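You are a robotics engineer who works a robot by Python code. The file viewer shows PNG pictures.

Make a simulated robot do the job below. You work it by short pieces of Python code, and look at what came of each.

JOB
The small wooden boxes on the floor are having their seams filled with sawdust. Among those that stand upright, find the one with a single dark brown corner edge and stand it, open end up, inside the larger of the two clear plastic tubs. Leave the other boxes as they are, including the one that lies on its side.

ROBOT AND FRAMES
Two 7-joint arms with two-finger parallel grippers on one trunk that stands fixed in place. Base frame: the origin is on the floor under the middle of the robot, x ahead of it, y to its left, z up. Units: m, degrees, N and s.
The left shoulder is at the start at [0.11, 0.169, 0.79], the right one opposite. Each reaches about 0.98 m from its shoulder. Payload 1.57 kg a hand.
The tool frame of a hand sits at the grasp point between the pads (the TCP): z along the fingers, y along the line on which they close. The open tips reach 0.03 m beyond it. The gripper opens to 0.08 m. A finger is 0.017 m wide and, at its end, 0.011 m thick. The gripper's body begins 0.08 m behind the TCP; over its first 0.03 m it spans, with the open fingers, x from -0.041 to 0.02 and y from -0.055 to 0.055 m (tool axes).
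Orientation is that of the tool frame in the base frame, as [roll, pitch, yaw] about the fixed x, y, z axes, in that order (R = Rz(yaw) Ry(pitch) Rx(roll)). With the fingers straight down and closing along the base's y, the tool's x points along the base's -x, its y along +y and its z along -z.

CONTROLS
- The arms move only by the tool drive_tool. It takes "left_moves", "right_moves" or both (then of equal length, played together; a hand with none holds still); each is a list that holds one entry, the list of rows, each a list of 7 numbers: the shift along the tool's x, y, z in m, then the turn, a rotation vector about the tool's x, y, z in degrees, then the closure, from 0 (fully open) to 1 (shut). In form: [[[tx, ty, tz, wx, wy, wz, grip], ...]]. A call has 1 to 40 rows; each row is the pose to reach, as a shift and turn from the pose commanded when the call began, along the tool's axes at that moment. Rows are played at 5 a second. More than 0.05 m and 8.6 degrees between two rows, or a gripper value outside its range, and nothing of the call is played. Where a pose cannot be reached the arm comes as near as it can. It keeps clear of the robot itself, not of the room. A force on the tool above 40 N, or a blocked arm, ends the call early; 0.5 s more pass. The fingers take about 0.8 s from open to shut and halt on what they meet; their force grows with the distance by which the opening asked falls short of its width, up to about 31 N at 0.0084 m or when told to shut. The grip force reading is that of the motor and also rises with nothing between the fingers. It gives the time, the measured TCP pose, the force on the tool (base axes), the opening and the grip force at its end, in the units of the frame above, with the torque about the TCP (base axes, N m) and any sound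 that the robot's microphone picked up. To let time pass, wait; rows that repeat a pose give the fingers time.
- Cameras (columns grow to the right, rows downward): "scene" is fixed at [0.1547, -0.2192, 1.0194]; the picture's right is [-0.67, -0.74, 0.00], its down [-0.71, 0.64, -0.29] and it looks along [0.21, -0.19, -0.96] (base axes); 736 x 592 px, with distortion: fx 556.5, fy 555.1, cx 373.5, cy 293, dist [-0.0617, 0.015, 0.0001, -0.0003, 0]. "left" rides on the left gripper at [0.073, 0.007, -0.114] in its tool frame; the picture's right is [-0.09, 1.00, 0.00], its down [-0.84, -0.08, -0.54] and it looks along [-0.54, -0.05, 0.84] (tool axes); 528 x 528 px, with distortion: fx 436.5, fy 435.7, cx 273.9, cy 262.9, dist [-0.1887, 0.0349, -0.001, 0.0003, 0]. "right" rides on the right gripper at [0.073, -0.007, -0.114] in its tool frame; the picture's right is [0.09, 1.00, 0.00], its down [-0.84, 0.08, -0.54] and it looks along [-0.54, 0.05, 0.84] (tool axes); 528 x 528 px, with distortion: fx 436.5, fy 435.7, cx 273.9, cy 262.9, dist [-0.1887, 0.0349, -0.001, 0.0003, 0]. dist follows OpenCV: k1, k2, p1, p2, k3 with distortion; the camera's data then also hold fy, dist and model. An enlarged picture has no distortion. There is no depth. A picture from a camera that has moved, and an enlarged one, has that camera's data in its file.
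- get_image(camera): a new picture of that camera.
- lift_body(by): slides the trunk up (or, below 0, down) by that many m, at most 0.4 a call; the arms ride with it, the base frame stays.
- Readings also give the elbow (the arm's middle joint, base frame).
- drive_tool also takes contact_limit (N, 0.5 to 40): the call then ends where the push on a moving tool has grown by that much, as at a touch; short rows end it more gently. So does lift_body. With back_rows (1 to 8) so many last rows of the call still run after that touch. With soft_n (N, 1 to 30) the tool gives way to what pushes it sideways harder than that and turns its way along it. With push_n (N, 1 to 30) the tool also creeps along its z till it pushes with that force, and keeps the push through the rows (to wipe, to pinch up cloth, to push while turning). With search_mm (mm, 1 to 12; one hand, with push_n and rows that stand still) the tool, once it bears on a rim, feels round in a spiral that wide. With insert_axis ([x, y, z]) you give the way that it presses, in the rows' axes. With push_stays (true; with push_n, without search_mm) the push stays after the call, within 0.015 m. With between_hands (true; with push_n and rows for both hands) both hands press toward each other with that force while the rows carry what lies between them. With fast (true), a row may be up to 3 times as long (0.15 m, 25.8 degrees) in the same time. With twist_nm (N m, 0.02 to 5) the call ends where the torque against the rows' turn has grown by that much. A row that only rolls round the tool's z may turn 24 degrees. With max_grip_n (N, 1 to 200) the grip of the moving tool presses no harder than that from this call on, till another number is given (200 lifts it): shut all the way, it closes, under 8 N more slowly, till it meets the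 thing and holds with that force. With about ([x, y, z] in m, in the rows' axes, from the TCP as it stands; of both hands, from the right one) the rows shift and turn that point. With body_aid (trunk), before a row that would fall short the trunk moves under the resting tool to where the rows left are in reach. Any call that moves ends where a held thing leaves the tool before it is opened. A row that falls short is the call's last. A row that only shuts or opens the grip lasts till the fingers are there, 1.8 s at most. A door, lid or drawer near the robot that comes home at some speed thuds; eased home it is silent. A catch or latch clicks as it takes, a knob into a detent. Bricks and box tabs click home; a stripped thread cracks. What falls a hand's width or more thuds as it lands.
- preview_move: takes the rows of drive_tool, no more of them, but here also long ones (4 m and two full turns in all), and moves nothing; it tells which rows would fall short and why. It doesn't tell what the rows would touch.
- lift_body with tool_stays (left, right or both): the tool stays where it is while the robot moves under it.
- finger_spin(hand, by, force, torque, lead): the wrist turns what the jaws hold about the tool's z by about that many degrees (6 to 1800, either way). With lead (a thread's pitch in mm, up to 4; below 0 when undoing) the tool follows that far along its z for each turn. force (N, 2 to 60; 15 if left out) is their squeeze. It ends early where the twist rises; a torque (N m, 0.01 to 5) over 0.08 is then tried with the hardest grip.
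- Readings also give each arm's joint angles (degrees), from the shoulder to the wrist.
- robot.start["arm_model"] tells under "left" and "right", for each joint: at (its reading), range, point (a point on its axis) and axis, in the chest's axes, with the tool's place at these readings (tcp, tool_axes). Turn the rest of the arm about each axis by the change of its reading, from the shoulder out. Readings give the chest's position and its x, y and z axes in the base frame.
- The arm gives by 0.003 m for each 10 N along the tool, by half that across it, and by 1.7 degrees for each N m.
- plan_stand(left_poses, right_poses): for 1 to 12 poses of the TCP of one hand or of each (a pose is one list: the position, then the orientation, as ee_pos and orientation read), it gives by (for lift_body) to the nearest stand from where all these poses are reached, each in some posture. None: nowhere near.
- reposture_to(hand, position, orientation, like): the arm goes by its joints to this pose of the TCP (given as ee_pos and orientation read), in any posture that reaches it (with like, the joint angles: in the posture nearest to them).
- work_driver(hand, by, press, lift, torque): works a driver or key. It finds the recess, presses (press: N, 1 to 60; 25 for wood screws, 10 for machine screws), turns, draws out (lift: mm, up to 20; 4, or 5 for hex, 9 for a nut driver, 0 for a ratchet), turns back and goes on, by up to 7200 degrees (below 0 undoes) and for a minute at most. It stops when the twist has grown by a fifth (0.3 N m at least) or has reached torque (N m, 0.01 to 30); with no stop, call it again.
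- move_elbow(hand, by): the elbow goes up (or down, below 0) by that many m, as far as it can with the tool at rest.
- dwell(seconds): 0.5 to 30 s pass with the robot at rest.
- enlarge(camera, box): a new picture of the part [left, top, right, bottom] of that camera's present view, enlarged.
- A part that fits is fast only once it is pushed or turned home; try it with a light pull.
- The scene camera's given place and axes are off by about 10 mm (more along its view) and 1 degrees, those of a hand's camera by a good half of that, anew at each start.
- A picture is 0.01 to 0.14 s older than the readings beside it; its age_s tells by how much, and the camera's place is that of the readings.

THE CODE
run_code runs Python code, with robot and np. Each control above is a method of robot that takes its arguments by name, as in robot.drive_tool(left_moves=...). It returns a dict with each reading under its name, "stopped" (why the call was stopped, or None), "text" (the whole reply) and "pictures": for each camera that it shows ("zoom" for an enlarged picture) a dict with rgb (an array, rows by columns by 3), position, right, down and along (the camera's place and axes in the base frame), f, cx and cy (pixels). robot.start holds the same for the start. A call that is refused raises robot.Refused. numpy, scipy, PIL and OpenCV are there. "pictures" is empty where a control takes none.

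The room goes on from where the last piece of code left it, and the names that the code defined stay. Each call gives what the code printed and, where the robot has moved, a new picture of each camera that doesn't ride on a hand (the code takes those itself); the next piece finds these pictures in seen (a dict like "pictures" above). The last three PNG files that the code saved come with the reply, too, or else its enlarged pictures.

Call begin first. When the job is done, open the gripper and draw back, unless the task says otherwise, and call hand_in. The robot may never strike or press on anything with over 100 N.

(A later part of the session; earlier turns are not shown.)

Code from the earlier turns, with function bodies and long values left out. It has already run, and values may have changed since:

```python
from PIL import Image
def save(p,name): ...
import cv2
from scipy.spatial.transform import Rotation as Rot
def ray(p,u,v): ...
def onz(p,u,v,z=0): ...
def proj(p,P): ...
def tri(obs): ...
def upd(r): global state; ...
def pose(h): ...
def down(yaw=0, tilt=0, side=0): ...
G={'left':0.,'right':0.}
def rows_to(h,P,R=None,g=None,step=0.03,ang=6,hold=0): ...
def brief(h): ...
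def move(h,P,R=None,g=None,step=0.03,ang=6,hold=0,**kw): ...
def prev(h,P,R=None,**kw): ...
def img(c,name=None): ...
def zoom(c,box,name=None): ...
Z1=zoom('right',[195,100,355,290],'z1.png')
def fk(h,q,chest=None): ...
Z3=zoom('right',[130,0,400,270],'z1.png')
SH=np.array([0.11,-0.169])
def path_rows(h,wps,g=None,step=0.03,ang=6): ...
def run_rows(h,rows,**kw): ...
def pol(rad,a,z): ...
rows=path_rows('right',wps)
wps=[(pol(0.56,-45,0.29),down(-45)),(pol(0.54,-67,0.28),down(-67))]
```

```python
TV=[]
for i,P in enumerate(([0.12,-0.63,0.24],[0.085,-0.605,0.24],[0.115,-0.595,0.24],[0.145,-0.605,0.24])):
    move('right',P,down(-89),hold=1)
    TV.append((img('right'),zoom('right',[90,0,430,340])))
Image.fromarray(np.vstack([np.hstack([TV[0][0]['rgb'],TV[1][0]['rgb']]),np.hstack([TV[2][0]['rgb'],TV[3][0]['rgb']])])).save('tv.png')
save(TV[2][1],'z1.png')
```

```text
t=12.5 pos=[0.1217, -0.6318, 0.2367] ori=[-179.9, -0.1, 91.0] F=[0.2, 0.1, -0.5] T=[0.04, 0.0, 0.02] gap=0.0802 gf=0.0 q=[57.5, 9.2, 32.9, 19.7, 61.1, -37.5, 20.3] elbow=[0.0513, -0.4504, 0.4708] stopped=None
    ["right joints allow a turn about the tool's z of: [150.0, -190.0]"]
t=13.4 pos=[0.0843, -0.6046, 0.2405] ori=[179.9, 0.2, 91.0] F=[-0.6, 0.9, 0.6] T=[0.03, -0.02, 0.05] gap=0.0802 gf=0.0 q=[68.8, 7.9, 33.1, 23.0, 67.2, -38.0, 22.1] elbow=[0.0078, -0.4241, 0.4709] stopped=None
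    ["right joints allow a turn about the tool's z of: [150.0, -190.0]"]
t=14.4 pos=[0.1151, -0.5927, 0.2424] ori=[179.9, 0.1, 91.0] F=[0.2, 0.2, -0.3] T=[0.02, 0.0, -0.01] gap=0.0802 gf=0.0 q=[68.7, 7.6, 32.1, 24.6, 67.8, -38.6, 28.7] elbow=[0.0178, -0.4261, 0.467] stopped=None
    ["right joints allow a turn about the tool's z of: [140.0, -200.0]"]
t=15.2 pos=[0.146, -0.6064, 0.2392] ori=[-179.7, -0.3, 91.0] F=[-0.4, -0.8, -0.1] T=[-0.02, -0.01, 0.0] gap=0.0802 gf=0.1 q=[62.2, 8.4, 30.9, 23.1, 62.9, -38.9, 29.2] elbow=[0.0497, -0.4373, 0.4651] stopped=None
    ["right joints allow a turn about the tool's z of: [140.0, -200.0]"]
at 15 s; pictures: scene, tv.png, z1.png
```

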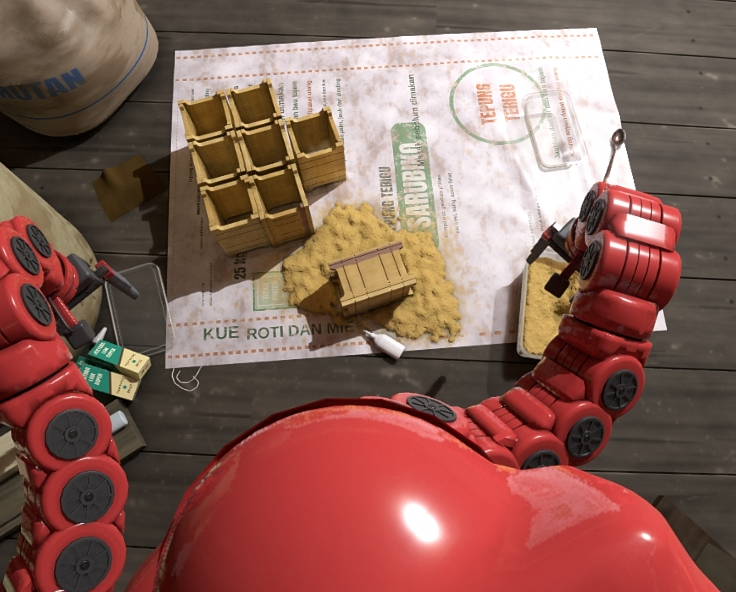

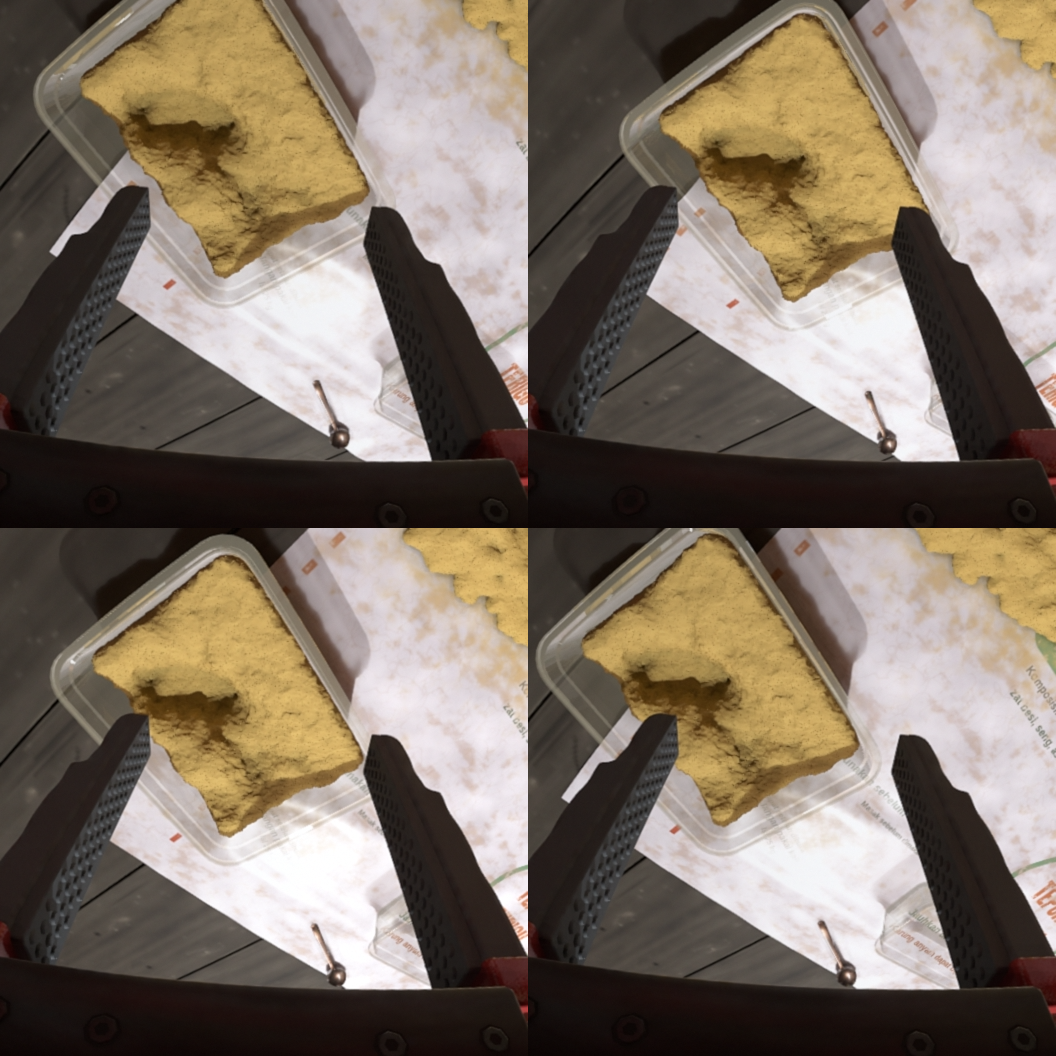

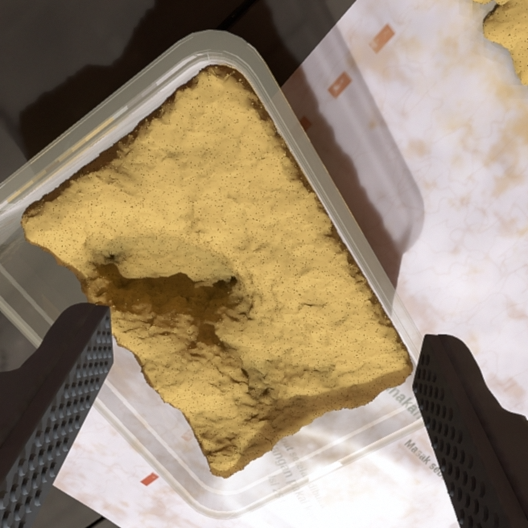

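```python
from scipy.ndimage import gaussian_filter, uniform_filter, median_filter
def sample(p,X,Y,Zz):
    uv=proj(p,np.c_[X.ravel(),Y.ravel(),np.broadcast_to(Zz,X.shape).ravel()])
    g=p['rgb'].astype(np.float32)
    out=cv2.remap(g,uv[:,0].reshape(X.shape).astype(np.float32),uv[:,1].reshape(X.shape).astype(np.float32),cv2.INTER_LINEAR,borderValue=0)
    return out
# tub-aligned grid
TC=np.array([0.118,-0.64]); ta=np.radians(-51.0)
eu=np.array([np.cos(ta),np.sin(ta)]); ev=np.array([-np.sin(ta),np.cos(ta)])
res=0.0005
us=np.arange(-0.12,0.12,res); vs=np.arange(-0.10,0.10,res)
U,V=np.meshgrid(us,vs); X=TC[0]+U*eu[0]+V*ev[0]; Y=TC[1]+U*eu[1]+V*ev[1]
zs=np.arange(0.0,0.13,0.001)
views=[t[1] for t in TV]
sc=[]
for z in zs:
    ims=[];val=[]
    for p in views:
        c=sample(p,X,Y,z); g=c.mean(2); ok=((c[...,0]-c[...,2])>25).astype(np.float32)
        g=np.log(g+10); g=cv2.GaussianBlur(g,(0,0),1.2)-cv2.GaussianBlur(g,(0,0),6)
        ims.append(g);val.append(cv2.GaussianBlur(ok,(0,0),4)>0.8)
    s=0;w=0
    sig=6
    vv=[cv2.GaussianBlur(a*a,(0,0),sig) for a in ims]
    for i in range(4):
        for j in range(i+1,4):
            n=cv2.GaussianBlur(ims[i]*ims[j],(0,0),sig)/np.sqrt(vv[i]*vv[j]+1e-12)
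            m=(val[i]&val[j]); s=s+n*m; w=w+m
    sc.append(s/(w+0.7))
sc=np.array(sc); H=zs[sc.argmax(0)]; C=sc.max(0)
H=median_filter(H,7)
def showH(H,C,lo,hi,name,thr=0.45):
    col=cv2.applyColorMap((np.clip((H-lo)/(hi-lo),0,1)*255).astype(np.uint8),cv2.COLORMAP_TURBO)[...,::-1].copy()
    col[C<thr]=0
    col=cv2.resize(col,None,fx=2,fy=2,interpolation=cv2.INTER_NEAREST)
    for u in np.arange(-0.1,0.101,0.02):
        for v in np.arange(-0.08,0.081,0.02):
            i=int(round((v-vs[0])/res));j=int(round((u-us[0])/res))
            if C[i,j]>thr: cv2.putText(col,'%d'%round(H[i,j]*1000),(2*j-10,2*i+5),cv2.FONT_HERSHEY_SIMPLEX,0.5,(255,255,255),1)
    Image.fromarray(col).save(name)
showH(H,C,0.02,0.1,'h.png')
Image.fromarray(cv2.resize(sample(views[2],X,Y,np.where(C>0.45,H,np.median(H[C>0.6]))).astype(np.uint8),None,fx=2,fy=2)).save('o.png')
print(np.median(H[C>0.6]))
```

```text
0.043000000000000003
at 15 s; pictures: h.png, o.png
```

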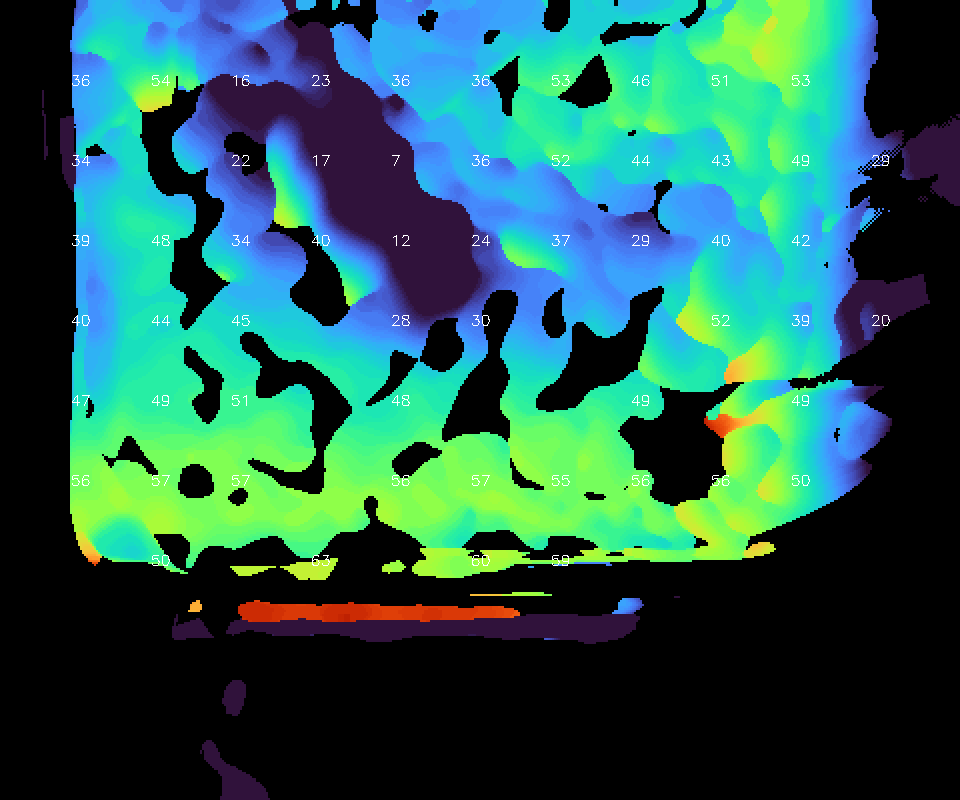

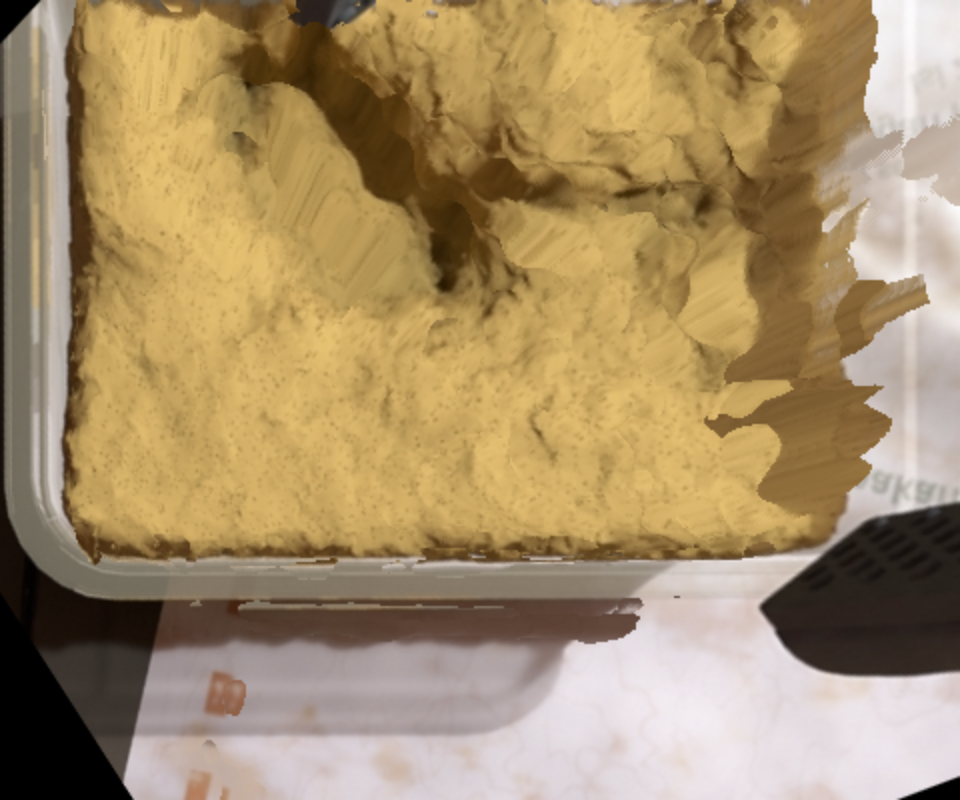

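```python
from scipy.optimize import least_squares
def gray(p):
    g=cv2.cvtColor(p['rgb'],cv2.COLOR_RGB2GRAY); return cv2.createCLAHE(3.0,(6,6)).apply(g)
def lk(pa,pb,pts,z0=0.045):
    # warp b into a via plane z0, then LK
    h,w=pa['rgb'].shape[:2]
    cs=np.float32([[0,0],[w,0],[w,h],[0,h]]); cb=proj(pb,[onz(pa,*c,z0) for c in cs]).astype(np.float32)
    Hm=cv2.getPerspectiveTransform(cs,cb)
    ga=gray(pa); gb=cv2.warpPerspective(gray(pb),Hm,(w,h),flags=cv2.INTER_CUBIC|cv2.WARP_INVERSE_MAP)
    q,st,e=cv2.calcOpticalFlowPyrLK(ga,gb,pts,None,winSize=(21,21),maxLevel=3)
    b,st2,e2=cv2.calcOpticalFlowPyrLK(gb,ga,q,None,winSize=(21,21),maxLevel=3)
    ok=(st[:,0]==1)&(st2[:,0]==1)&(np.linalg.norm((b-pts)[:,0],axis=1)<0.3)&(e[:,0]<22)
    return cv2.perspectiveTransform(q,Hm)[:,0],ok
ref=views[2]
m=np.ones((528,528),np.uint8)*255; m[295:,:125]=0; m[325:,405:]=0
pts=cv2.goodFeaturesToTrack(gray(ref),1200,0.01,7,mask=m)
obs={2:(pts[:,0],np.ones(len(pts),bool))}
for i in (0,1,3): obs[i]=lk(ref,views[i],pts); print(i,obs[i][1].sum())
good=sum(obs[i][1].astype(int) for i in range(4))>=3
print(good.sum())
def adj(p,x):
    q=dict(p); Rm=Rot.from_rotvec(x[3:6])
    q['position']=p['position']+x[:3]
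    for k in('right','down','along'): q[k]=Rm.apply(p[k])
    return q
def ortho(p):
    q=dict(p);M=Rot.from_matrix(np.c_[p['right'],p['down'],p['along']]).as_matrix()
    q['right'],q['down'],q['along']=M.T;return q
views=[ortho(v) for v in views]
def tri_all(vs_,obs,good):
    n=good.sum();A=np.zeros((n,3,3));b=np.zeros((n,3))
    for i,p in enumerate(vs_):
        uv,ok=obs[i];uv=uv[good];ok=ok[good]
        d=np.outer((uv[:,0]-p['cx'])/p['f'],p['right'])+np.outer((uv[:,1]-p['cy'])/p['f'],p['down'])+p['along'];d/=np.linalg.norm(d,axis=1)[:,None]
        M=(np.eye(3)-d[:,:,None]*d[:,None,:])*ok[:,None,None];A+=M;b+=M@p['position']
    return np.linalg.solve(A,b[...,None])[...,0]
def resid(x):
    vs_=[adj(views[i],x[6*i:6*i+6]) for i in range(4)]
    P=tri_all(vs_,obs,good);out=[]
    for i,p in enumerate(vs_):
        out.append(((proj(p,P)-obs[i][0][good])*obs[i][1][good][:,None]).ravel()/0.3)
    xx=x.reshape(4,6)
    return np.r_[np.concatenate(out),(xx[:,:3]/0.0003).ravel(),(xx[:,3:]/0.002).ravel()]
print(np.median(np.abs(resid(np.zeros(24))))*0.3)
s=least_squares(resid,np.zeros(24),loss='soft_l1',x_scale=0.001)
print(np.median(np.abs(s.fun))*0.3,s.x.reshape(4,6))
V2=[adj(views[i],s.x[6*i:6*i+6]) for i in range(4)]
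P3=tri_all(V2,obs,good)
col=ref['rgb'][pts[good,0,1].astype(int),pts[good,0,0].astype(int)].astype(int)
fl=(col[:,2]>170)
print('floor z',np.percentile(P3[fl,2],[10,25,50,75,90]),fl.sum())
```

```text
0 622
1 684
3 570
644
0.7331123889260028
0.05074551629067514 [[-0.0017 -0.0002 -0.0002  0.0022  0.0005 -0.0001]
 [ 0.0009  0.0007 -0.0002 -0.0015 -0.0003  0.0031]
 [-0.0001  0.0002  0.0006 -0.0004 -0.0011  0.0001]
 [ 0.0001 -0.0006  0.     -0.0001  0.0011 -0.0007]]
floor z [0.008  0.0081 0.0102 0.0227 0.0595] 12
at 15 s; pictures: none, as the robot has not moved
```

```python
TC=np.array([0.088,-0.651])
us=np.arange(-0.12,0.12,res); vs=np.arange(-0.10,0.10,res)
U,V=np.meshgrid(us,vs); X=TC[0]+U*eu[0]+V*ev[0]; Y=TC[1]+U*eu[1]+V*ev[1]
def sweep(views,zs,sig=4):
    sc=[]
    for z in zs:
        ims=[];val=[]
        for p in views:
            c=sample(p,X,Y,z); g=c.mean(2); ok=((c[...,0]-c[...,2])>25).astype(np.float32)
            g=np.log(g+10); g=cv2.GaussianBlur(g,(0,0),0.8)-cv2.GaussianBlur(g,(0,0),4)
            ims.append(g);val.append(cv2.GaussianBlur(ok,(0,0),3)>0.8)
        s=0;w=0
        vv=[cv2.GaussianBlur(a*a,(0,0),sig) for a in ims]
        for i in range(len(views)):
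            for j in range(i+1,len(views)):
                n=cv2.GaussianBlur(ims[i]*ims[j],(0,0),sig)/np.sqrt(vv[i]*vv[j]+1e-12)
                m=(val[i]&val[j]); s=s+n*m; w=w+m
        sc.append(s/(w+0.7))
    sc=np.array(sc); return median_filter(zs[sc.argmax(0)],7),sc.max(0)
H,C=sweep(V2,np.arange(0.0,0.1,0.00075))
def showH(H,C,lo,hi,name,thr=0.45):
    col=cv2.applyColorMap((np.clip((H-lo)/(hi-lo),0,1)*255).astype(np.uint8),cv2.COLORMAP_TURBO)[...,::-1].copy()
    col[C<thr]=0
    col=cv2.resize(col,None,fx=2,fy=2,interpolation=cv2.INTER_NEAREST)
    for u in np.arange(-0.1,0.101,0.01):
        for v in np.arange(-0.08,0.081,0.01):
            i=int(round((v-vs[0])/res));j=int(round((u-us[0])/res))
            if C[i,j]>thr: cv2.putText(col,'%d'%round(H[i,j]*1000),(2*j-10,2*i+5),cv2.FONT_HERSHEY_SIMPLEX,0.45,(0,0,0),1)
    Image.fromarray(col).save(name)
showH(H,C,0.015,0.075,'h.png')
Image.fromarray(cv2.resize(sample(V2[1],X,Y,np.where(C>0.45,H,np.median(H[C>0.6]))).astype(np.uint8),None,fx=2,fy=2)).save('o.png')
# rim height: orthos of all views at trial heights
ims=[]
for z in (0.07,0.08,0.09,0.10):
    ims.append(np.dstack([sample(V2[i],X,Y,z).mean(2) for i in (0,1,3)]))
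Image.fromarray(np.vstack([np.hstack(ims[:2]),np.hstack(ims[2:])]).astype(np.uint8)).save('rim.png')
```

```text
at 15 s; pictures: h.png, o.png, rim.png
```

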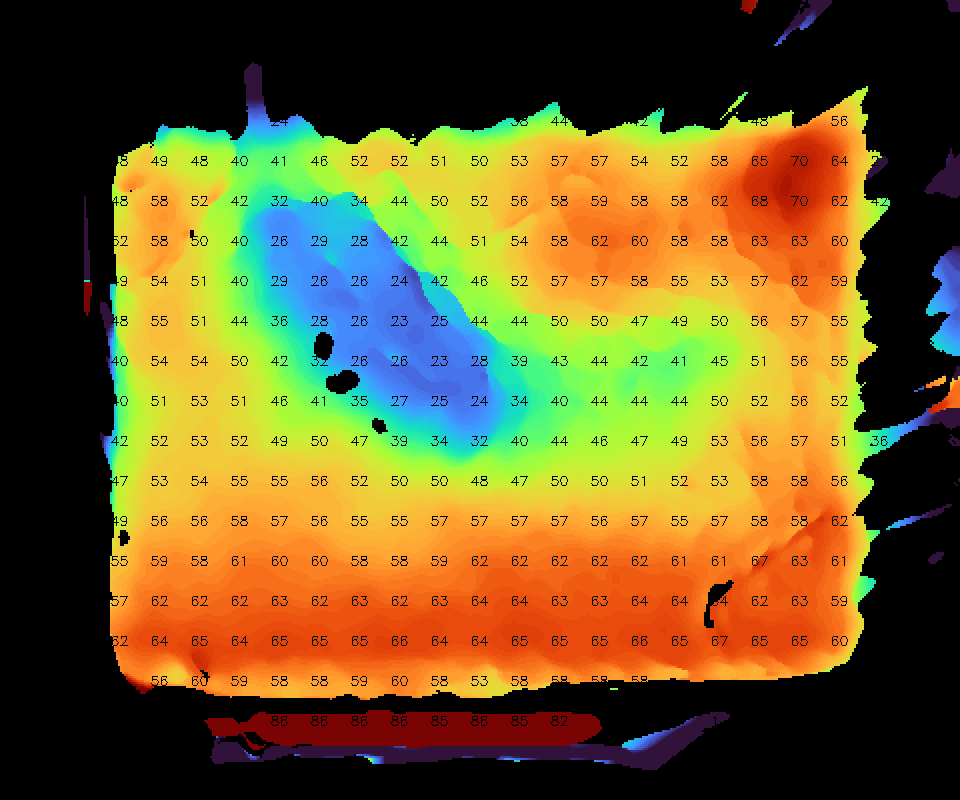

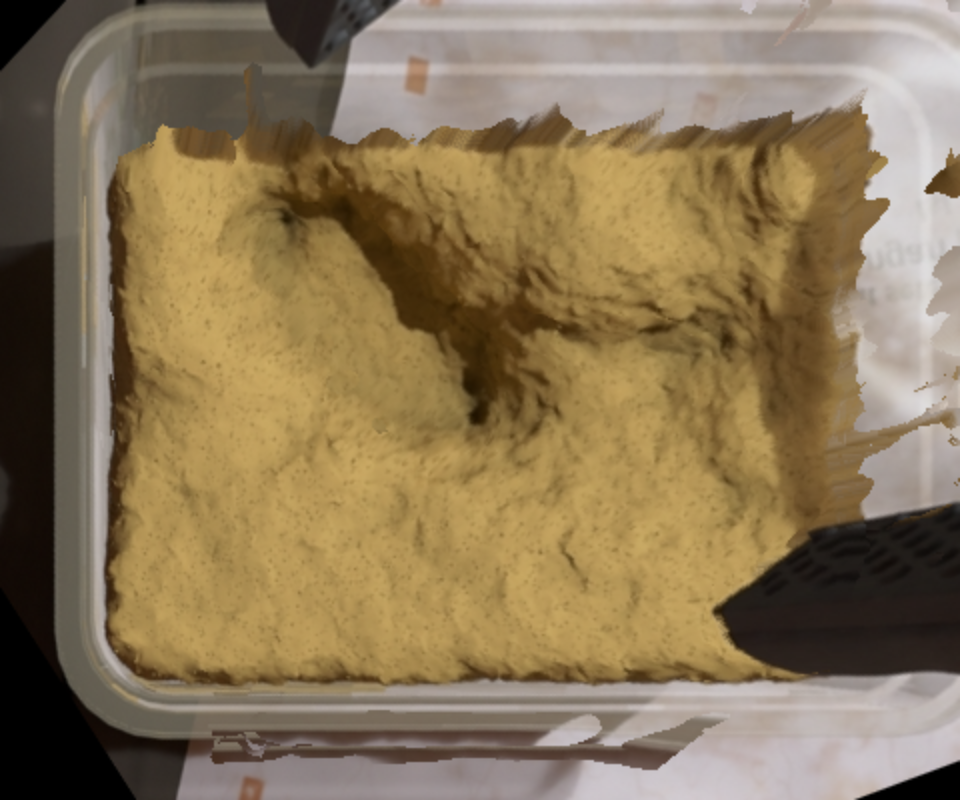

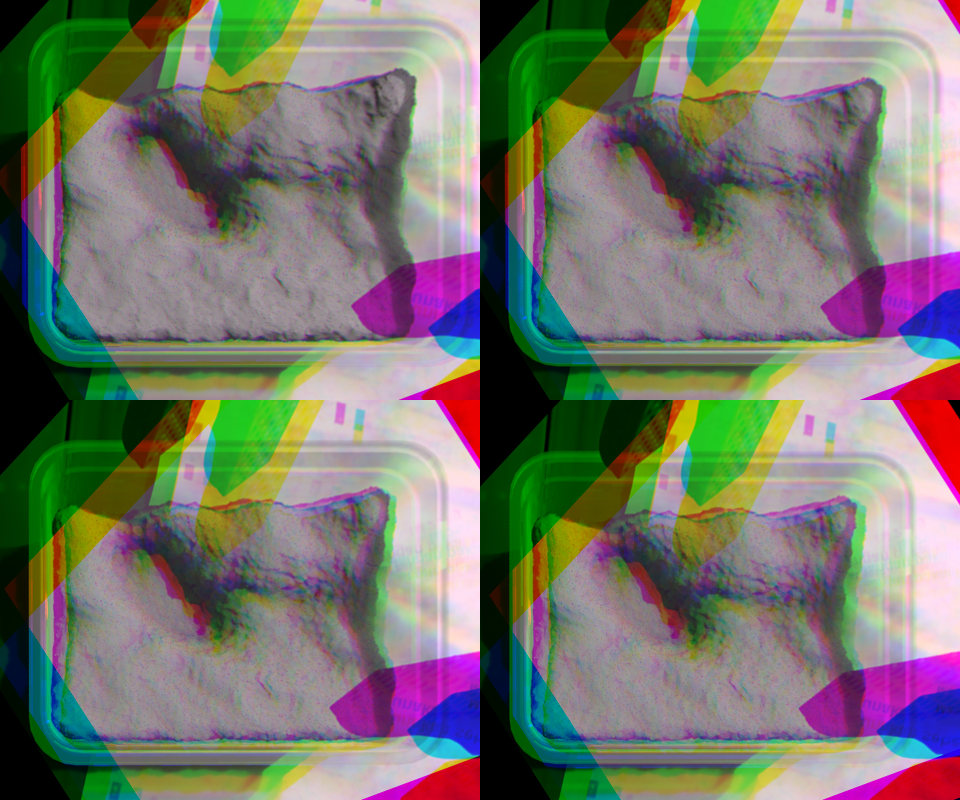

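```python
from scipy.optimize import linprog
from scipy.ndimage import map_coordinates
Hs=gaussian_filter(median_filter(H,11),3)
bp=[]
for a in np.arange(-0.042,0.0421,0.004):
    for b in (0.042,0.037):
        hgt=0 if abs(a)>0.028 else 0.008
        bp+= [(a,b,hgt),(a,-b,hgt),(b,a,hgt),(-b,a,hgt)]
bp=np.array(bp)
def rest(u,v,th):
    c,s_=np.cos(np.radians(th)),np.sin(np.radians(th))
    du=bp[:,0]*c-bp[:,1]*s_;dv=bp[:,0]*s_+bp[:,1]*c
    if (u+du).max()>0.085 or (u+du).min()<-0.085 or np.abs(v+dv).max()>0.062: return None
    h=map_coordinates(Hs,[(v+dv-vs[0])/res,(u+du-us[0])/res],order=1)-bp[:,2]
    out=[]
    for cx,cy in ((0,0),(0.008,0),(-0.008,0),(0,0.008),(0,-0.008)):
        r_=linprog([1,cx,cy],A_ub=-np.c_[np.ones(len(h)),du,dv],b_ub=-h,bounds=[(None,None)]*3)
        out.append(r_.x)
    out=np.array(out); tl=np.degrees(np.arctan(np.hypot(out[:,1],out[:,2])))
    return out[0,0],tl[0],tl.max(),np.degrees(out[0,1:])
resl=[]
for th in (-20,-10,0,10,20):
    for u in np.arange(-0.04,0.041,0.005):
        for v in np.arange(-0.02,0.021,0.005):
            o=rest(u,v,th)
            if o: resl.append((th,u,v,o[0],o[1],o[2],*o[3]))
resl=np.array(resl)
print(resl[np.argsort(resl[:,5])[:25]])
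for th in (-10,0,10):
    print(th)
    for v in np.arange(-0.02,0.021,0.005):
        rr=resl[(resl[:,0]==th)&(abs(resl[:,2]-v)<1e-6)]
        if len(rr):print('%.3f'%v,' '.join('%d:%.1f'%(round(x[1]*1000),x[5]) for x in rr))
```

```text
[[  0.      -0.035   -0.02     0.0552   1.1436   1.1436  -0.9692  -0.6073]
 [  0.      -0.035   -0.015    0.0562   1.5334   1.5334  -1.5242   0.1711]
 [  0.      -0.035   -0.01     0.0574   2.3601   2.3601  -1.3271   1.9532]
 [  0.      -0.04    -0.02     0.0541   2.6452   2.6452  -2.4256  -1.06  ]
 [-10.      -0.03    -0.01     0.0572   2.6579   2.6579  -1.8413   1.9194]
 [  0.      -0.03    -0.02     0.0555   2.9264   2.9264   2.4137   1.6592]
 [  0.      -0.04    -0.015    0.0562   3.3376   3.3376  -2.9278   1.6103]
 [  0.      -0.03    -0.015    0.0563   3.3926   3.3926   2.199    2.5887]
 [  0.      -0.035   -0.005    0.0587   3.7903   3.7903  -1.3063   3.564 ]
 [-10.      -0.03    -0.005    0.0577   3.7416   3.9586  -1.8984   3.2304]
 [  0.      -0.03    -0.01     0.057    4.0051   4.0051   2.2703   3.3074]
 [-10.      -0.035   -0.01     0.0561   4.2761   4.2761  -3.6944   2.1689]
 [  0.       0.01    -0.02     0.0559   4.2857   4.2857   4.1816   0.9749]
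 [  0.      -0.03    -0.005    0.0575   4.3033   4.3033   1.9852   3.8272]
 [-10.      -0.03     0.       0.058    4.4608   4.4608  -0.7525   4.4061]
 [  0.      -0.04    -0.01     0.0576   4.4826   4.4826  -2.9908   3.3513]
 [ 10.      -0.035   -0.01     0.0563   4.175    4.5671   1.9752   3.6866]
 [  0.       0.005   -0.02     0.0563   4.5012   4.785    4.0063   2.0722]
 [  0.       0.015   -0.02     0.0561   4.9416   4.9416   4.9523  -0.1277]
 [ 10.      -0.035   -0.005    0.0569   4.8919   4.9538   2.2426   4.361 ]
 [-10.      -0.025   -0.005    0.0585   5.0543   5.0543   1.8878   4.7027]
 [-10.      -0.035   -0.005    0.0572   5.1135   5.1135  -3.4085   3.83  ]
 [ 10.       0.035    0.01     0.0605   5.2636   5.2636   2.11     4.8383]
 [-10.      -0.025   -0.01     0.0577   3.2016   5.3134   0.78     3.1086]
 [ 10.       0.01    -0.01     0.0575   4.1872   5.4101   3.7703   1.8386]]
-10
-0.010 -35:4.3 -30:2.7 -25:5.3 -20:9.3 -15:12.7 -10:20.7 -5:23.2 0:20.4 5:24.2 10:22.5 15:16.0 20:15.1 25:14.2 30:13.7 35:15.0
-0.005 -35:5.1 -30:4.0 -25:5.1 -20:9.8 -15:13.2 -10:21.9 -5:19.6 0:29.0 5:30.0 10:28.3 15:23.9 20:19.3 25:17.6 30:15.6 35:16.6
0.000 -35:6.8 -30:4.5 -25:6.8 -20:10.0 -15:14.9 -10:21.3 -5:18.7 0:28.1 5:32.6 10:31.9 15:31.0 20:24.8 25:19.4 30:19.7 35:18.0
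0.005 -35:7.7 -30:6.7 -25:7.1 -20:10.3 -15:15.1 -10:20.2 -5:25.2 0:26.6 5:33.5 10:32.2 15:30.4 20:29.0 25:22.9 30:21.2 35:19.4
0.010 -35:9.6 -30:9.0 -25:7.8 -20:10.8 -15:14.4 -10:17.4 -5:22.4 0:18.0 5:23.0 10:25.6 15:27.2 20:29.0 25:24.6 30:20.8 35:21.1
0
-0.020 -40:2.6 -35:1.1 -30:2.9 -25:5.9 -20:12.1 -15:15.9 -10:14.4 -5:10.3 0:6.9 5:4.8 10:4.3 15:4.9 20:7.3 25:10.2 30:11.5 35:12.7 40:13.0
-0.015 -40:3.3 -35:1.5 -30:3.4 -25:5.9 -20:12.5 -15:16.2 -10:15.2 -5:11.4 0:8.1 5:7.1 10:5.8 15:5.9 20:8.2 25:10.3 30:11.6 35:13.0 40:12.4
-0.010 -40:4.5 -35:2.4 -30:4.0 -25:6.2 -20:14.0 -15:18.4 -10:18.3 -5:19.9 0:14.5 5:11.6 10:9.9 15:8.7 20:10.2 25:11.9 30:12.6 35:13.4 40:12.7
-0.005 -40:6.5 -35:3.8 -30:4.3 -25:10.1 -20:14.9 -15:22.2 -10:21.0 -5:23.3 0:24.9 5:19.2 10:16.7 15:14.8 20:12.8 25:12.0 30:12.7 35:11.9 40:10.9
0.000 -40:9.0 -35:7.4 -30:5.5 -25:11.0 -20:15.1 -15:24.7 -10:23.5 -5:19.3 0:15.9 5:29.0 10:21.3 15:18.7 20:15.5 25:12.5 30:12.4 35:12.3 40:11.5
0.005 -40:10.6 -35:8.2 -30:6.8 -25:11.0 -20:16.6 -15:23.7 -10:16.7 -5:16.9 0:17.9 5:25.3 10:30.3 15:21.0 20:17.9 25:15.5 30:13.8 35:12.7 40:9.8
0.010 -40:11.5 -35:9.4 -30:7.4 -25:11.2 -20:16.8 -15:21.7 -10:16.7 -5:18.7 0:20.7 5:24.2 10:31.4 15:24.7 20:18.0 25:15.8 30:15.2 35:13.9 40:11.1
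0.015 -40:11.3 -35:12.2 -30:9.1 -25:10.7 -20:14.0 -15:13.6 -10:17.5 -5:20.4 0:23.3 5:15.9 10:11.8 15:18.8 20:19.2 25:18.3 30:17.7 35:16.1 40:13.2
10
-0.010 -35:4.6 -30:7.7 -25:15.3 -20:16.8 -15:15.0 -10:11.0 -5:10.0 0:8.4 5:6.7 10:5.4 15:7.4 20:8.4 25:9.1 30:9.4 35:9.1
-0.005 -35:5.0 -30:9.2 -25:15.0 -20:18.6 -15:19.0 -10:18.5 -5:14.2 0:12.0 5:9.6 10:8.9 15:7.6 20:7.4 25:8.0 30:7.5 35:6.8
0.000 -35:5.8 -30:11.2 -25:17.1 -20:20.0 -15:20.2 -10:21.3 -5:21.1 0:18.6 5:15.8 10:13.0 15:8.6 20:7.8 25:7.4 30:5.9 35:5.7
0.005 -35:7.5 -30:11.2 -25:18.4 -20:15.0 -15:16.0 -10:19.9 -5:22.4 0:23.2 5:19.1 10:16.0 15:9.7 20:7.6 25:8.0 30:8.2 35:6.6
0.010 -35:9.3 -30:10.8 -25:16.9 -20:16.8 -15:16.4 -10:20.7 -5:23.4 0:17.6 5:13.1 10:13.3 15:9.7 20:10.7 25:9.8 30:7.2 35:5.3
at 15 s; pictures: none, as the robot has not moved
```

```python
CV=[]
def snap(box=[60,0,468,408]):
    p=img('right'); z=zoom('right',box); P,R=pose('right')
    d=dict(p=p,z=z,P=P,R=R); return d
for yaw,z in ((-140,0.24),(-185,0.23),(-100,0.21),(-51,0.24),(-51,0.20),(-5,0.23)):
    d=np.array([np.cos(np.radians(yaw)),np.sin(np.radians(yaw))])
    P=np.r_[TC-0.02*d,z]
    rows=rows_to('right',P,down(yaw),hold=2,ang=8)
    t=robot.preview_move(right_moves=[rows])['text']
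    if 'every row' not in t: print(yaw,t); continue
    run_rows('right',rows); CV.append(snap())
Image.fromarray(np.vstack([np.hstack([c['p']['rgb'] for c in CV[:3]]),np.hstack([c['p']['rgb'] for c in CV[-3:]])])).save('cv.png')
for c in CV:
    print(c['R'].inv().apply(c['p']['position']-c['P']),c['R'].inv().apply(c['p']['along']),c['R'].inv().apply(c['p']['right']))
```

```text
t=17.0 pos=[0.1014, -0.638, 0.2395] ori=[179.6, 0.1, 39.9] F=[0.3, 0.2, 0.2] T=[-0.01, 0.0, 0.01] gap=0.0802 gf=0.2 q=[60.5, 9.7, 32.0, 19.5, 59.0, -37.6, 67.9] elbow=[0.044, -0.4526, 0.4732] stopped=None
    ["right joints allow a turn about the tool's z of: [100.0, -230.0]"]
t=18.7 pos=[0.1101, -0.6537, 0.2305] ori=[-179.6, 0.1, -4.9] F=[-0.1, -0.1, -0.2] T=[-0.03, -0.05, -0.01] gap=0.0802 gf=0.0 q=[52.8, 10.6, 32.9, 16.2, 55.1, -36.5, 107.8] elbow=[0.0661, -0.461, 0.4749] stopped=None
    ["right joints allow a turn about the tool's z of: [60.0, -280.0]"]
t=21.4 pos=[0.0901, -0.6313, 0.2091] ori=[-179.8, 0.1, 80.2] F=[0.4, -0.4, -0.4] T=[-0.03, 0.02, 0.0] gap=0.0802 gf=0.1 q=[61.4, 8.7, 30.7, 19.1, 56.3, -36.3, 25.5] elbow=[0.0345, -0.4414, 0.4553] stopped=None
    ["right joints allow a turn about the tool's z of: [150.0, -190.0]"]
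t=23.3 pos=[0.0747, -0.6344, 0.2398] ori=[179.7, -0.3, 128.8] F=[0.1, 0.3, 0.5] T=[-0.02, 0.0, -0.02] gap=0.0802 gf=0.1 q=[65.0, 9.9, 31.2, 19.8, 57.9, -38.1, -24.2] elbow=[0.0236, -0.4478, 0.4712] stopped=None
    ["right joints allow a turn about the tool's z of: [190.0, -140.0]"]
t=24.2 pos=[0.0759, -0.6375, 0.201] ori=[-180.0, 0.5, 129.3] F=[0.4, 1.0, 0.2] T=[0.0, -0.01, -0.03] gap=0.0802 gf=0.0 q=[62.2, 9.0, 30.1, 18.1, 54.3, -35.6, -27.3] elbow=[0.0353, -0.4452, 0.4497] stopped=None
    ["right joints allow a turn about the tool's z of: [200.0, -140.0]"]
t=26.1 pos=[0.0685, -0.6503, 0.2302] ori=[179.9, -0.1, 174.9] F=[0.2, -0.4, 0.4] T=[0.02, 0.03, 0.02] gap=0.0802 gf=0.0 q=[63.4, 10.8, 29.9, 18.0, 51.8, -37.4, -75.1] elbow=[0.0358, -0.4592, 0.467] stopped=None
    ["right joints allow a turn about the tool's z of: [250.0, -90.0]"]
[ 0.0732 -0.005  -0.117 ] [-0.5403  0.0495  0.84  ] [0.0927 0.9957 0.0009]
[ 0.0717 -0.0074 -0.1153] [-0.5415  0.0521  0.839 ] [ 0.0921  0.9958 -0.0024]
[ 0.0717 -0.0066 -0.1154] [-0.5407  0.0502  0.8397] [0.0953 0.9954 0.0019]
[ 0.0726 -0.0071 -0.1164] [-0.5421  0.0498  0.8388] [0.0914 0.9958 0.0001]
[ 0.0731 -0.0075 -0.1152] [-0.5412  0.0484  0.8395] [0.0926 0.9957 0.0022]
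[ 0.0731 -0.0066 -0.1161] [-0.5371  0.0493  0.8421] [ 0.0906  0.9959 -0.0006]
at 26 s; pictures: scene, cv.png
```

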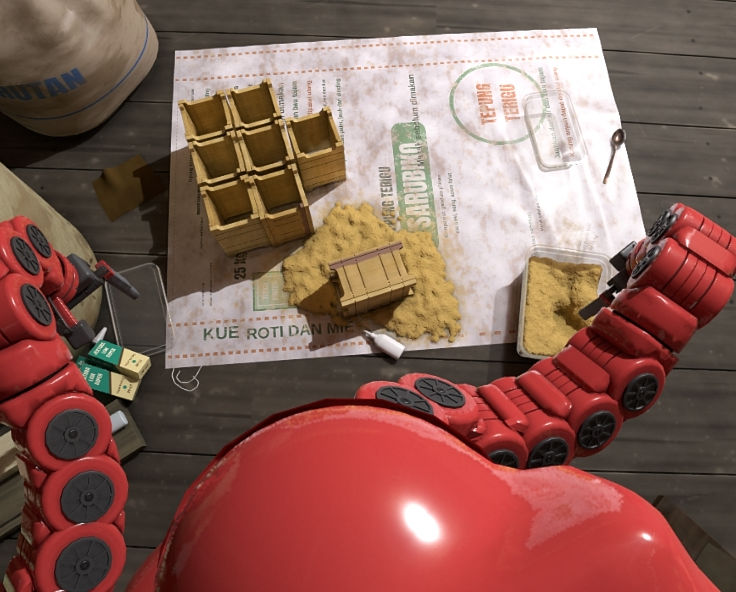

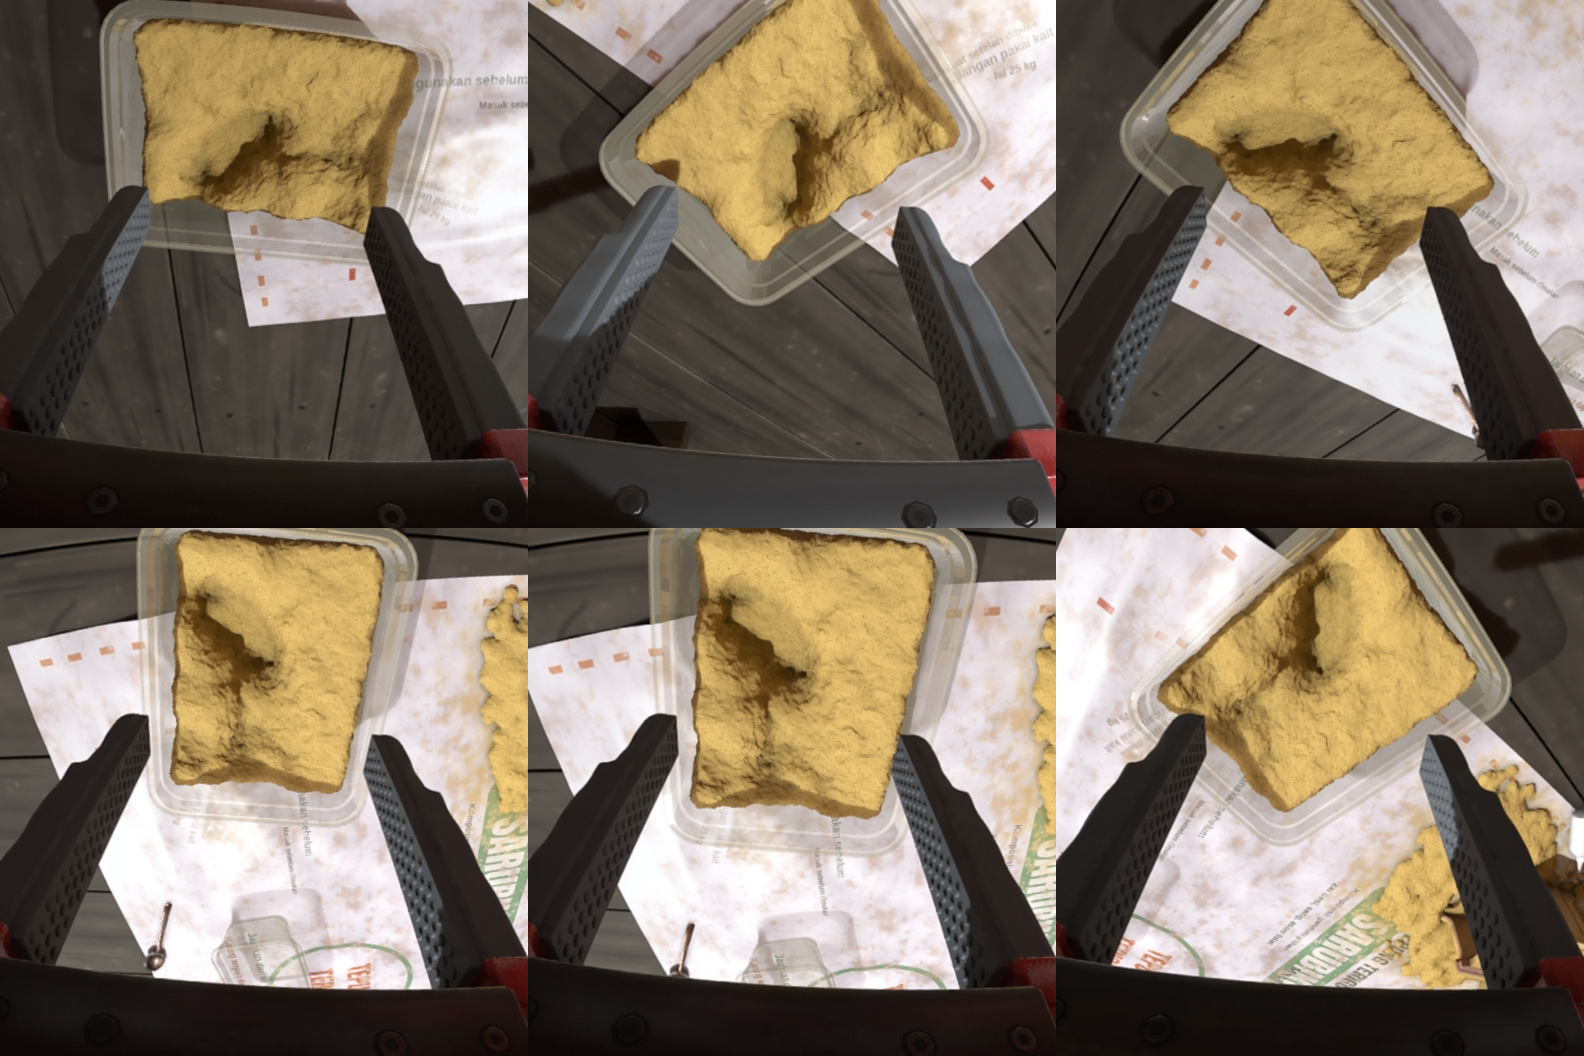

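```python
AV=[ortho(t[1]) for t in TV]+[ortho(c['z']) for c in CV]
Hf=gaussian_filter(np.where(C>0.45,H,0.055),2)
def orth(p,X,Y,Zz):
    c=sample(p,X,Y,Zz); g=np.log(c.mean(2)+10); g=cv2.GaussianBlur(g,(0,0),0.8)-cv2.GaussianBlur(g,(0,0),8)
    return np.clip(128+g*900,0,255).astype(np.uint8),c
def matchset(X,Y,Zz,mask,views,refi,kind,win=15,sr=30):
    g0,c0=orth(views[refi],X,Y,Zz)
    pts=cv2.goodFeaturesToTrack(g0,250,0.02,12,mask=mask.astype(np.uint8))[:,0].astype(int)
    pts=pts[(pts[:,0]>win+sr)&(pts[:,1]>win+sr)&(pts[:,0]<X.shape[1]-win-sr-1)&(pts[:,1]<X.shape[0]-win-sr-1)]
    O=[]
    Zf=np.broadcast_to(Zz,X.shape)
    for p in views:
        g,c=orth(p,X,Y,Zz); uv=np.zeros((len(pts),2));ok=np.zeros(len(pts),bool)
        for k,(x,y) in enumerate(pts):
            t=g0[y-win:y+win+1,x-win:x+win+1]; s_=g[y-win-sr:y+win+sr+1,x-win-sr:x+win+sr+1]
            m=cv2.matchTemplate(s_,t,cv2.TM_CCOEFF_NORMED); _,mx,_,(a,b)=cv2.minMaxLoc(m)
            if mx<0.7 or not(0<a<2*sr and 0<b<2*sr): continue
            da=0.5*(m[b,a-1]-m[b,a+1])/(m[b,a-1]-2*m[b,a]+m[b,a+1]); db=0.5*(m[b-1,a]-m[b+1,a])/(m[b-1,a]-2*m[b,a]+m[b+1,a])
            xx=x+a+da-sr;yy=y+b+db-sr
            if c[int(yy)-win:int(yy)+win,int(xx)-win:int(xx)+win].mean(2).min()<5: continue
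            Pw=[map_coordinates(A_,[[yy],[xx]],order=1)[0] for A_ in (X,Y,Zf)]
            uv[k]=proj(p,Pw)[0];ok[k]=True
        O.append((uv,ok))
    return O
mk=(abs(U)<0.075)&(abs(V)<0.058)
O1=matchset(X,Y,Hf,mk,AV,2,'s')
print([o[1].sum() for o in O1])
# floor
xs=np.arange(-0.12,0.34,0.0008);ys=np.arange(-0.88,-0.45,0.0008);XF,YF=np.meshgrid(xs,ys)
O2=[]
for refi in (2,4,7,9):
    c=sample(AV[refi],XF,YF,0.003); mk=cv2.erode(((c[...,2]>120)).astype(np.uint8),np.ones((5,5)))
    mk=cv2.erode(cv2.morphologyEx(mk,cv2.MORPH_CLOSE,np.ones((17,17))),np.ones((25,25)))
    # exclude what is seen through the tub
    o=AV[refi]['position']; 
    for zz in (0.0,0.045,0.09):
        k=(zz-o[2])/(0-o[2]); xx=o[0]+(XF-o[0])*k-TC[0]; yy=o[1]+(YF-o[1])*k-TC[1]
        mk[(abs(xx*eu[0]+yy*eu[1])<0.12)&(abs(xx*ev[0]+yy*ev[1])<0.095)]=0
    o_=matchset(XF,YF,0.003,mk,AV,refi,'f',win=15,sr=20);O2.append(o_);print([o[1].sum() for o in o_])
OB={i:(np.vstack([O1[i][0]]+[o[i][0] for o in O2]),np.concatenate([O1[i][1]]+[o[i][1] for o in O2])) for i in range(len(AV))}
isfl=np.r_[np.zeros(len(O1[0][1]),bool),np.ones(sum(len(o[0][1]) for o in O2),bool)]
gd=sum(OB[i][1].astype(int) for i in OB)>=3
print(gd.sum(),(gd&isfl).sum())
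def mount(p,x):
    # x: shift and rotvec in the camera's own axes
    q=ortho(p);M=np.c_[q['right'],q['down'],q['along']]
    q['position']=q['position']+M@x[:3]; M2=M@Rot.from_rotvec(x[3:6]).as_matrix()
    q['right'],q['down'],q['along']=M2.T;return q
n=len(AV)
def build(x): return [adj(mount(AV[i],x[:6]),x[6+6*i:12+6*i]) for i in range(n)]
def resid2(x):
    vs_=build(x);P=tri_all(vs_,OB,gd);out=[]
    for i,p in enumerate(vs_):
        out.append(((proj(p,P)-OB[i][0][gd])*OB[i][1][gd][:,None]).ravel()/0.5)
    o=np.concatenate(out); o=np.sign(o)*np.sqrt(np.log1p(o*o))
    xx=x[6:].reshape(n,6)
    return np.r_[o,(xx[:,:3]/0.0008).ravel(),(xx[:,3:]/0.002).ravel(),x[:3]/0.004,x[3:6]/0.01,(np.median(P[isfl[gd],2])-0.001)/0.001]
s2=least_squares(resid2,np.zeros(6+6*n),x_scale=0.001,max_nfev=60)
MX=s2.x[:6];print(MX[:3],np.degrees(MX[3:]));print(s2.x[6:].reshape(n,6))
BV=build(s2.x);P=tri_all(BV,OB,gd);print(np.percentile(P[isfl[gd],2],[10,25,50,75,90]))
print([float(np.median(np.linalg.norm(proj(p,P)-OB[i][0][gd],axis=1)[OB[i][1][gd]])) for i,p in enumerate(BV)])
print(np.sqrt(np.diag(np.linalg.inv(s2.jac.T@s2.jac)))[:6])
```

```text
[np.int64(241), np.int64(236), np.int64(250), np.int64(223), np.int64(230), np.int64(203), np.int64(243), np.int64(238), np.int64(230), np.int64(219)]
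[np.int64(18), np.int64(15), np.int64(38), np.int64(23), np.int64(1), np.int64(7), np.int64(7), np.int64(24), np.int64(11), np.int64(5)]
[np.int64(3), np.int64(9), np.int64(3), np.int64(2), np.int64(18), np.int64(3), np.int64(12), np.int64(9), np.int64(1), np.int64(1)]
[np.int64(6), np.int64(11), np.int64(16), np.int64(27), np.int64(9), np.int64(3), np.int64(13), np.int64(85), np.int64(54), np.int64(32)]
[np.int64(1), np.int64(3), np.int64(0), np.int64(9), np.int64(3), np.int64(2), np.int64(6), np.int64(26), np.int64(16), np.int64(44)]
360 115
[0.0046 0.0003 0.0001] [-0.1714  0.2979 -0.1819]
[[-0.0016  0.0001 -0.0001  0.0002  0.0003  0.0001]
 [ 0.0004  0.0008 -0.0001 -0.0014  0.      0.0015]
 [ 0.0001  0.0006  0.0006 -0.0007 -0.0002 -0.0003]
 [ 0.0004 -0.0001  0.0003 -0.0005  0.0007 -0.    ]
 [-0.0002  0.     -0.0006  0.0001 -0.      0.0009]
 [ 0.0003 -0.0009 -0.0001  0.0006  0.0002  0.0004]
 [-0.0004 -0.0001  0.0005  0.0005 -0.0019 -0.0016]
 [ 0.0003 -0.0003 -0.0004 -0.0006 -0.0001  0.0009]
 [ 0.0002 -0.0004  0.0001  0.0019  0.0008 -0.0004]
 [ 0.0005  0.0005 -0.0001 -0.0003  0.0002 -0.0012]]
[-0.0002  0.0002  0.001   0.0034  0.02  ]
[0.26038529545881156, 0.24198044516454337, 0.20512619526761977, 0.20050840061552389, 0.29858218625607036, 0.3362880584629684, 0.2075041827629343, 0.24379952810126732, 0.2855652556122334, 0.30301941575472685]
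[0.0008 0.0011 0.0026 0.0013 0.0041 0.0062]
at 26 s; pictures: none, as the robot has not moved
```

```python
c=CV[-1]
for nm,pp in (('raw',c['p']),('cor',mount(c['p'],MX))):
    print(nm,proj(pp,c['P']+c['R'].apply([[0.005,-0.04,0.03],[-0.005,-0.04,0.03],[0.005,0.04,0.03],[-0.005,0.04,0.03]])).round(1).tolist())
H,C=sweep(BV,np.arange(0.005,0.085,0.001),sig=3)
showH(H,C,0.01,0.07,'h.png',thr=0.35)
Z1c=mount(Z1,MX);Z3c=mount(Z3,MX)
for a,b in [((68,487),(129,218)),((96,490),(154,221)),((351,513),(369,245)),((378,516),(392,248)),((70,446),(131,174))]:
    print(tri([(Z1c,*a),(Z3c,*b)]))
print(np.array([onz(Z1c,*a,0.139) for a in [(82,187),(441,232),(378,516),(68,487),(114,190)]]))
print([onz(Z1c,*a,0.001) for a in [(130,43),(388,73)]])
zf=zoom('right',[110,150,430,290],'zf.png')
```

```text
raw [[166.4, 197.1], [167.3, 221.2], [380.7, 214.7], [375.3, 237.7]]
cor [[152.0, 194.5], [153.2, 218.6], [366.7, 212.6], [361.4, 235.7]]
(array([ 0.6099, -0.457 ,  0.1417]), [1.2264829254604922e-05, 1.2264829254791792e-05])
(array([ 0.6134, -0.4498,  0.1414]), [0.00016901195108025212, 0.00016901195108028126])
(array([ 0.6443, -0.3841,  0.1382]), [9.911792778426991e-07, 9.911792779536092e-07])
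(array([ 0.6478, -0.3769,  0.1379]), [4.391198144061106e-05, 4.391198144054564e-05])
(array([ 0.5978, -0.4512,  0.1411]), [0.0003048036040729541, 0.0003048036040728748])
[[ 0.5306 -0.4215  0.139 ]
 [ 0.5672 -0.3413  0.139 ]
 [ 0.647  -0.3769  0.139 ]
 [ 0.6116 -0.458   0.139 ]
 [ 0.5336 -0.4144  0.139 ]]
[array([ 0.5311, -0.423 ,  0.001 ]), array([ 0.5664, -0.3416,  0.001 ])]
at 26 s; pictures: h.png, zf.png
```

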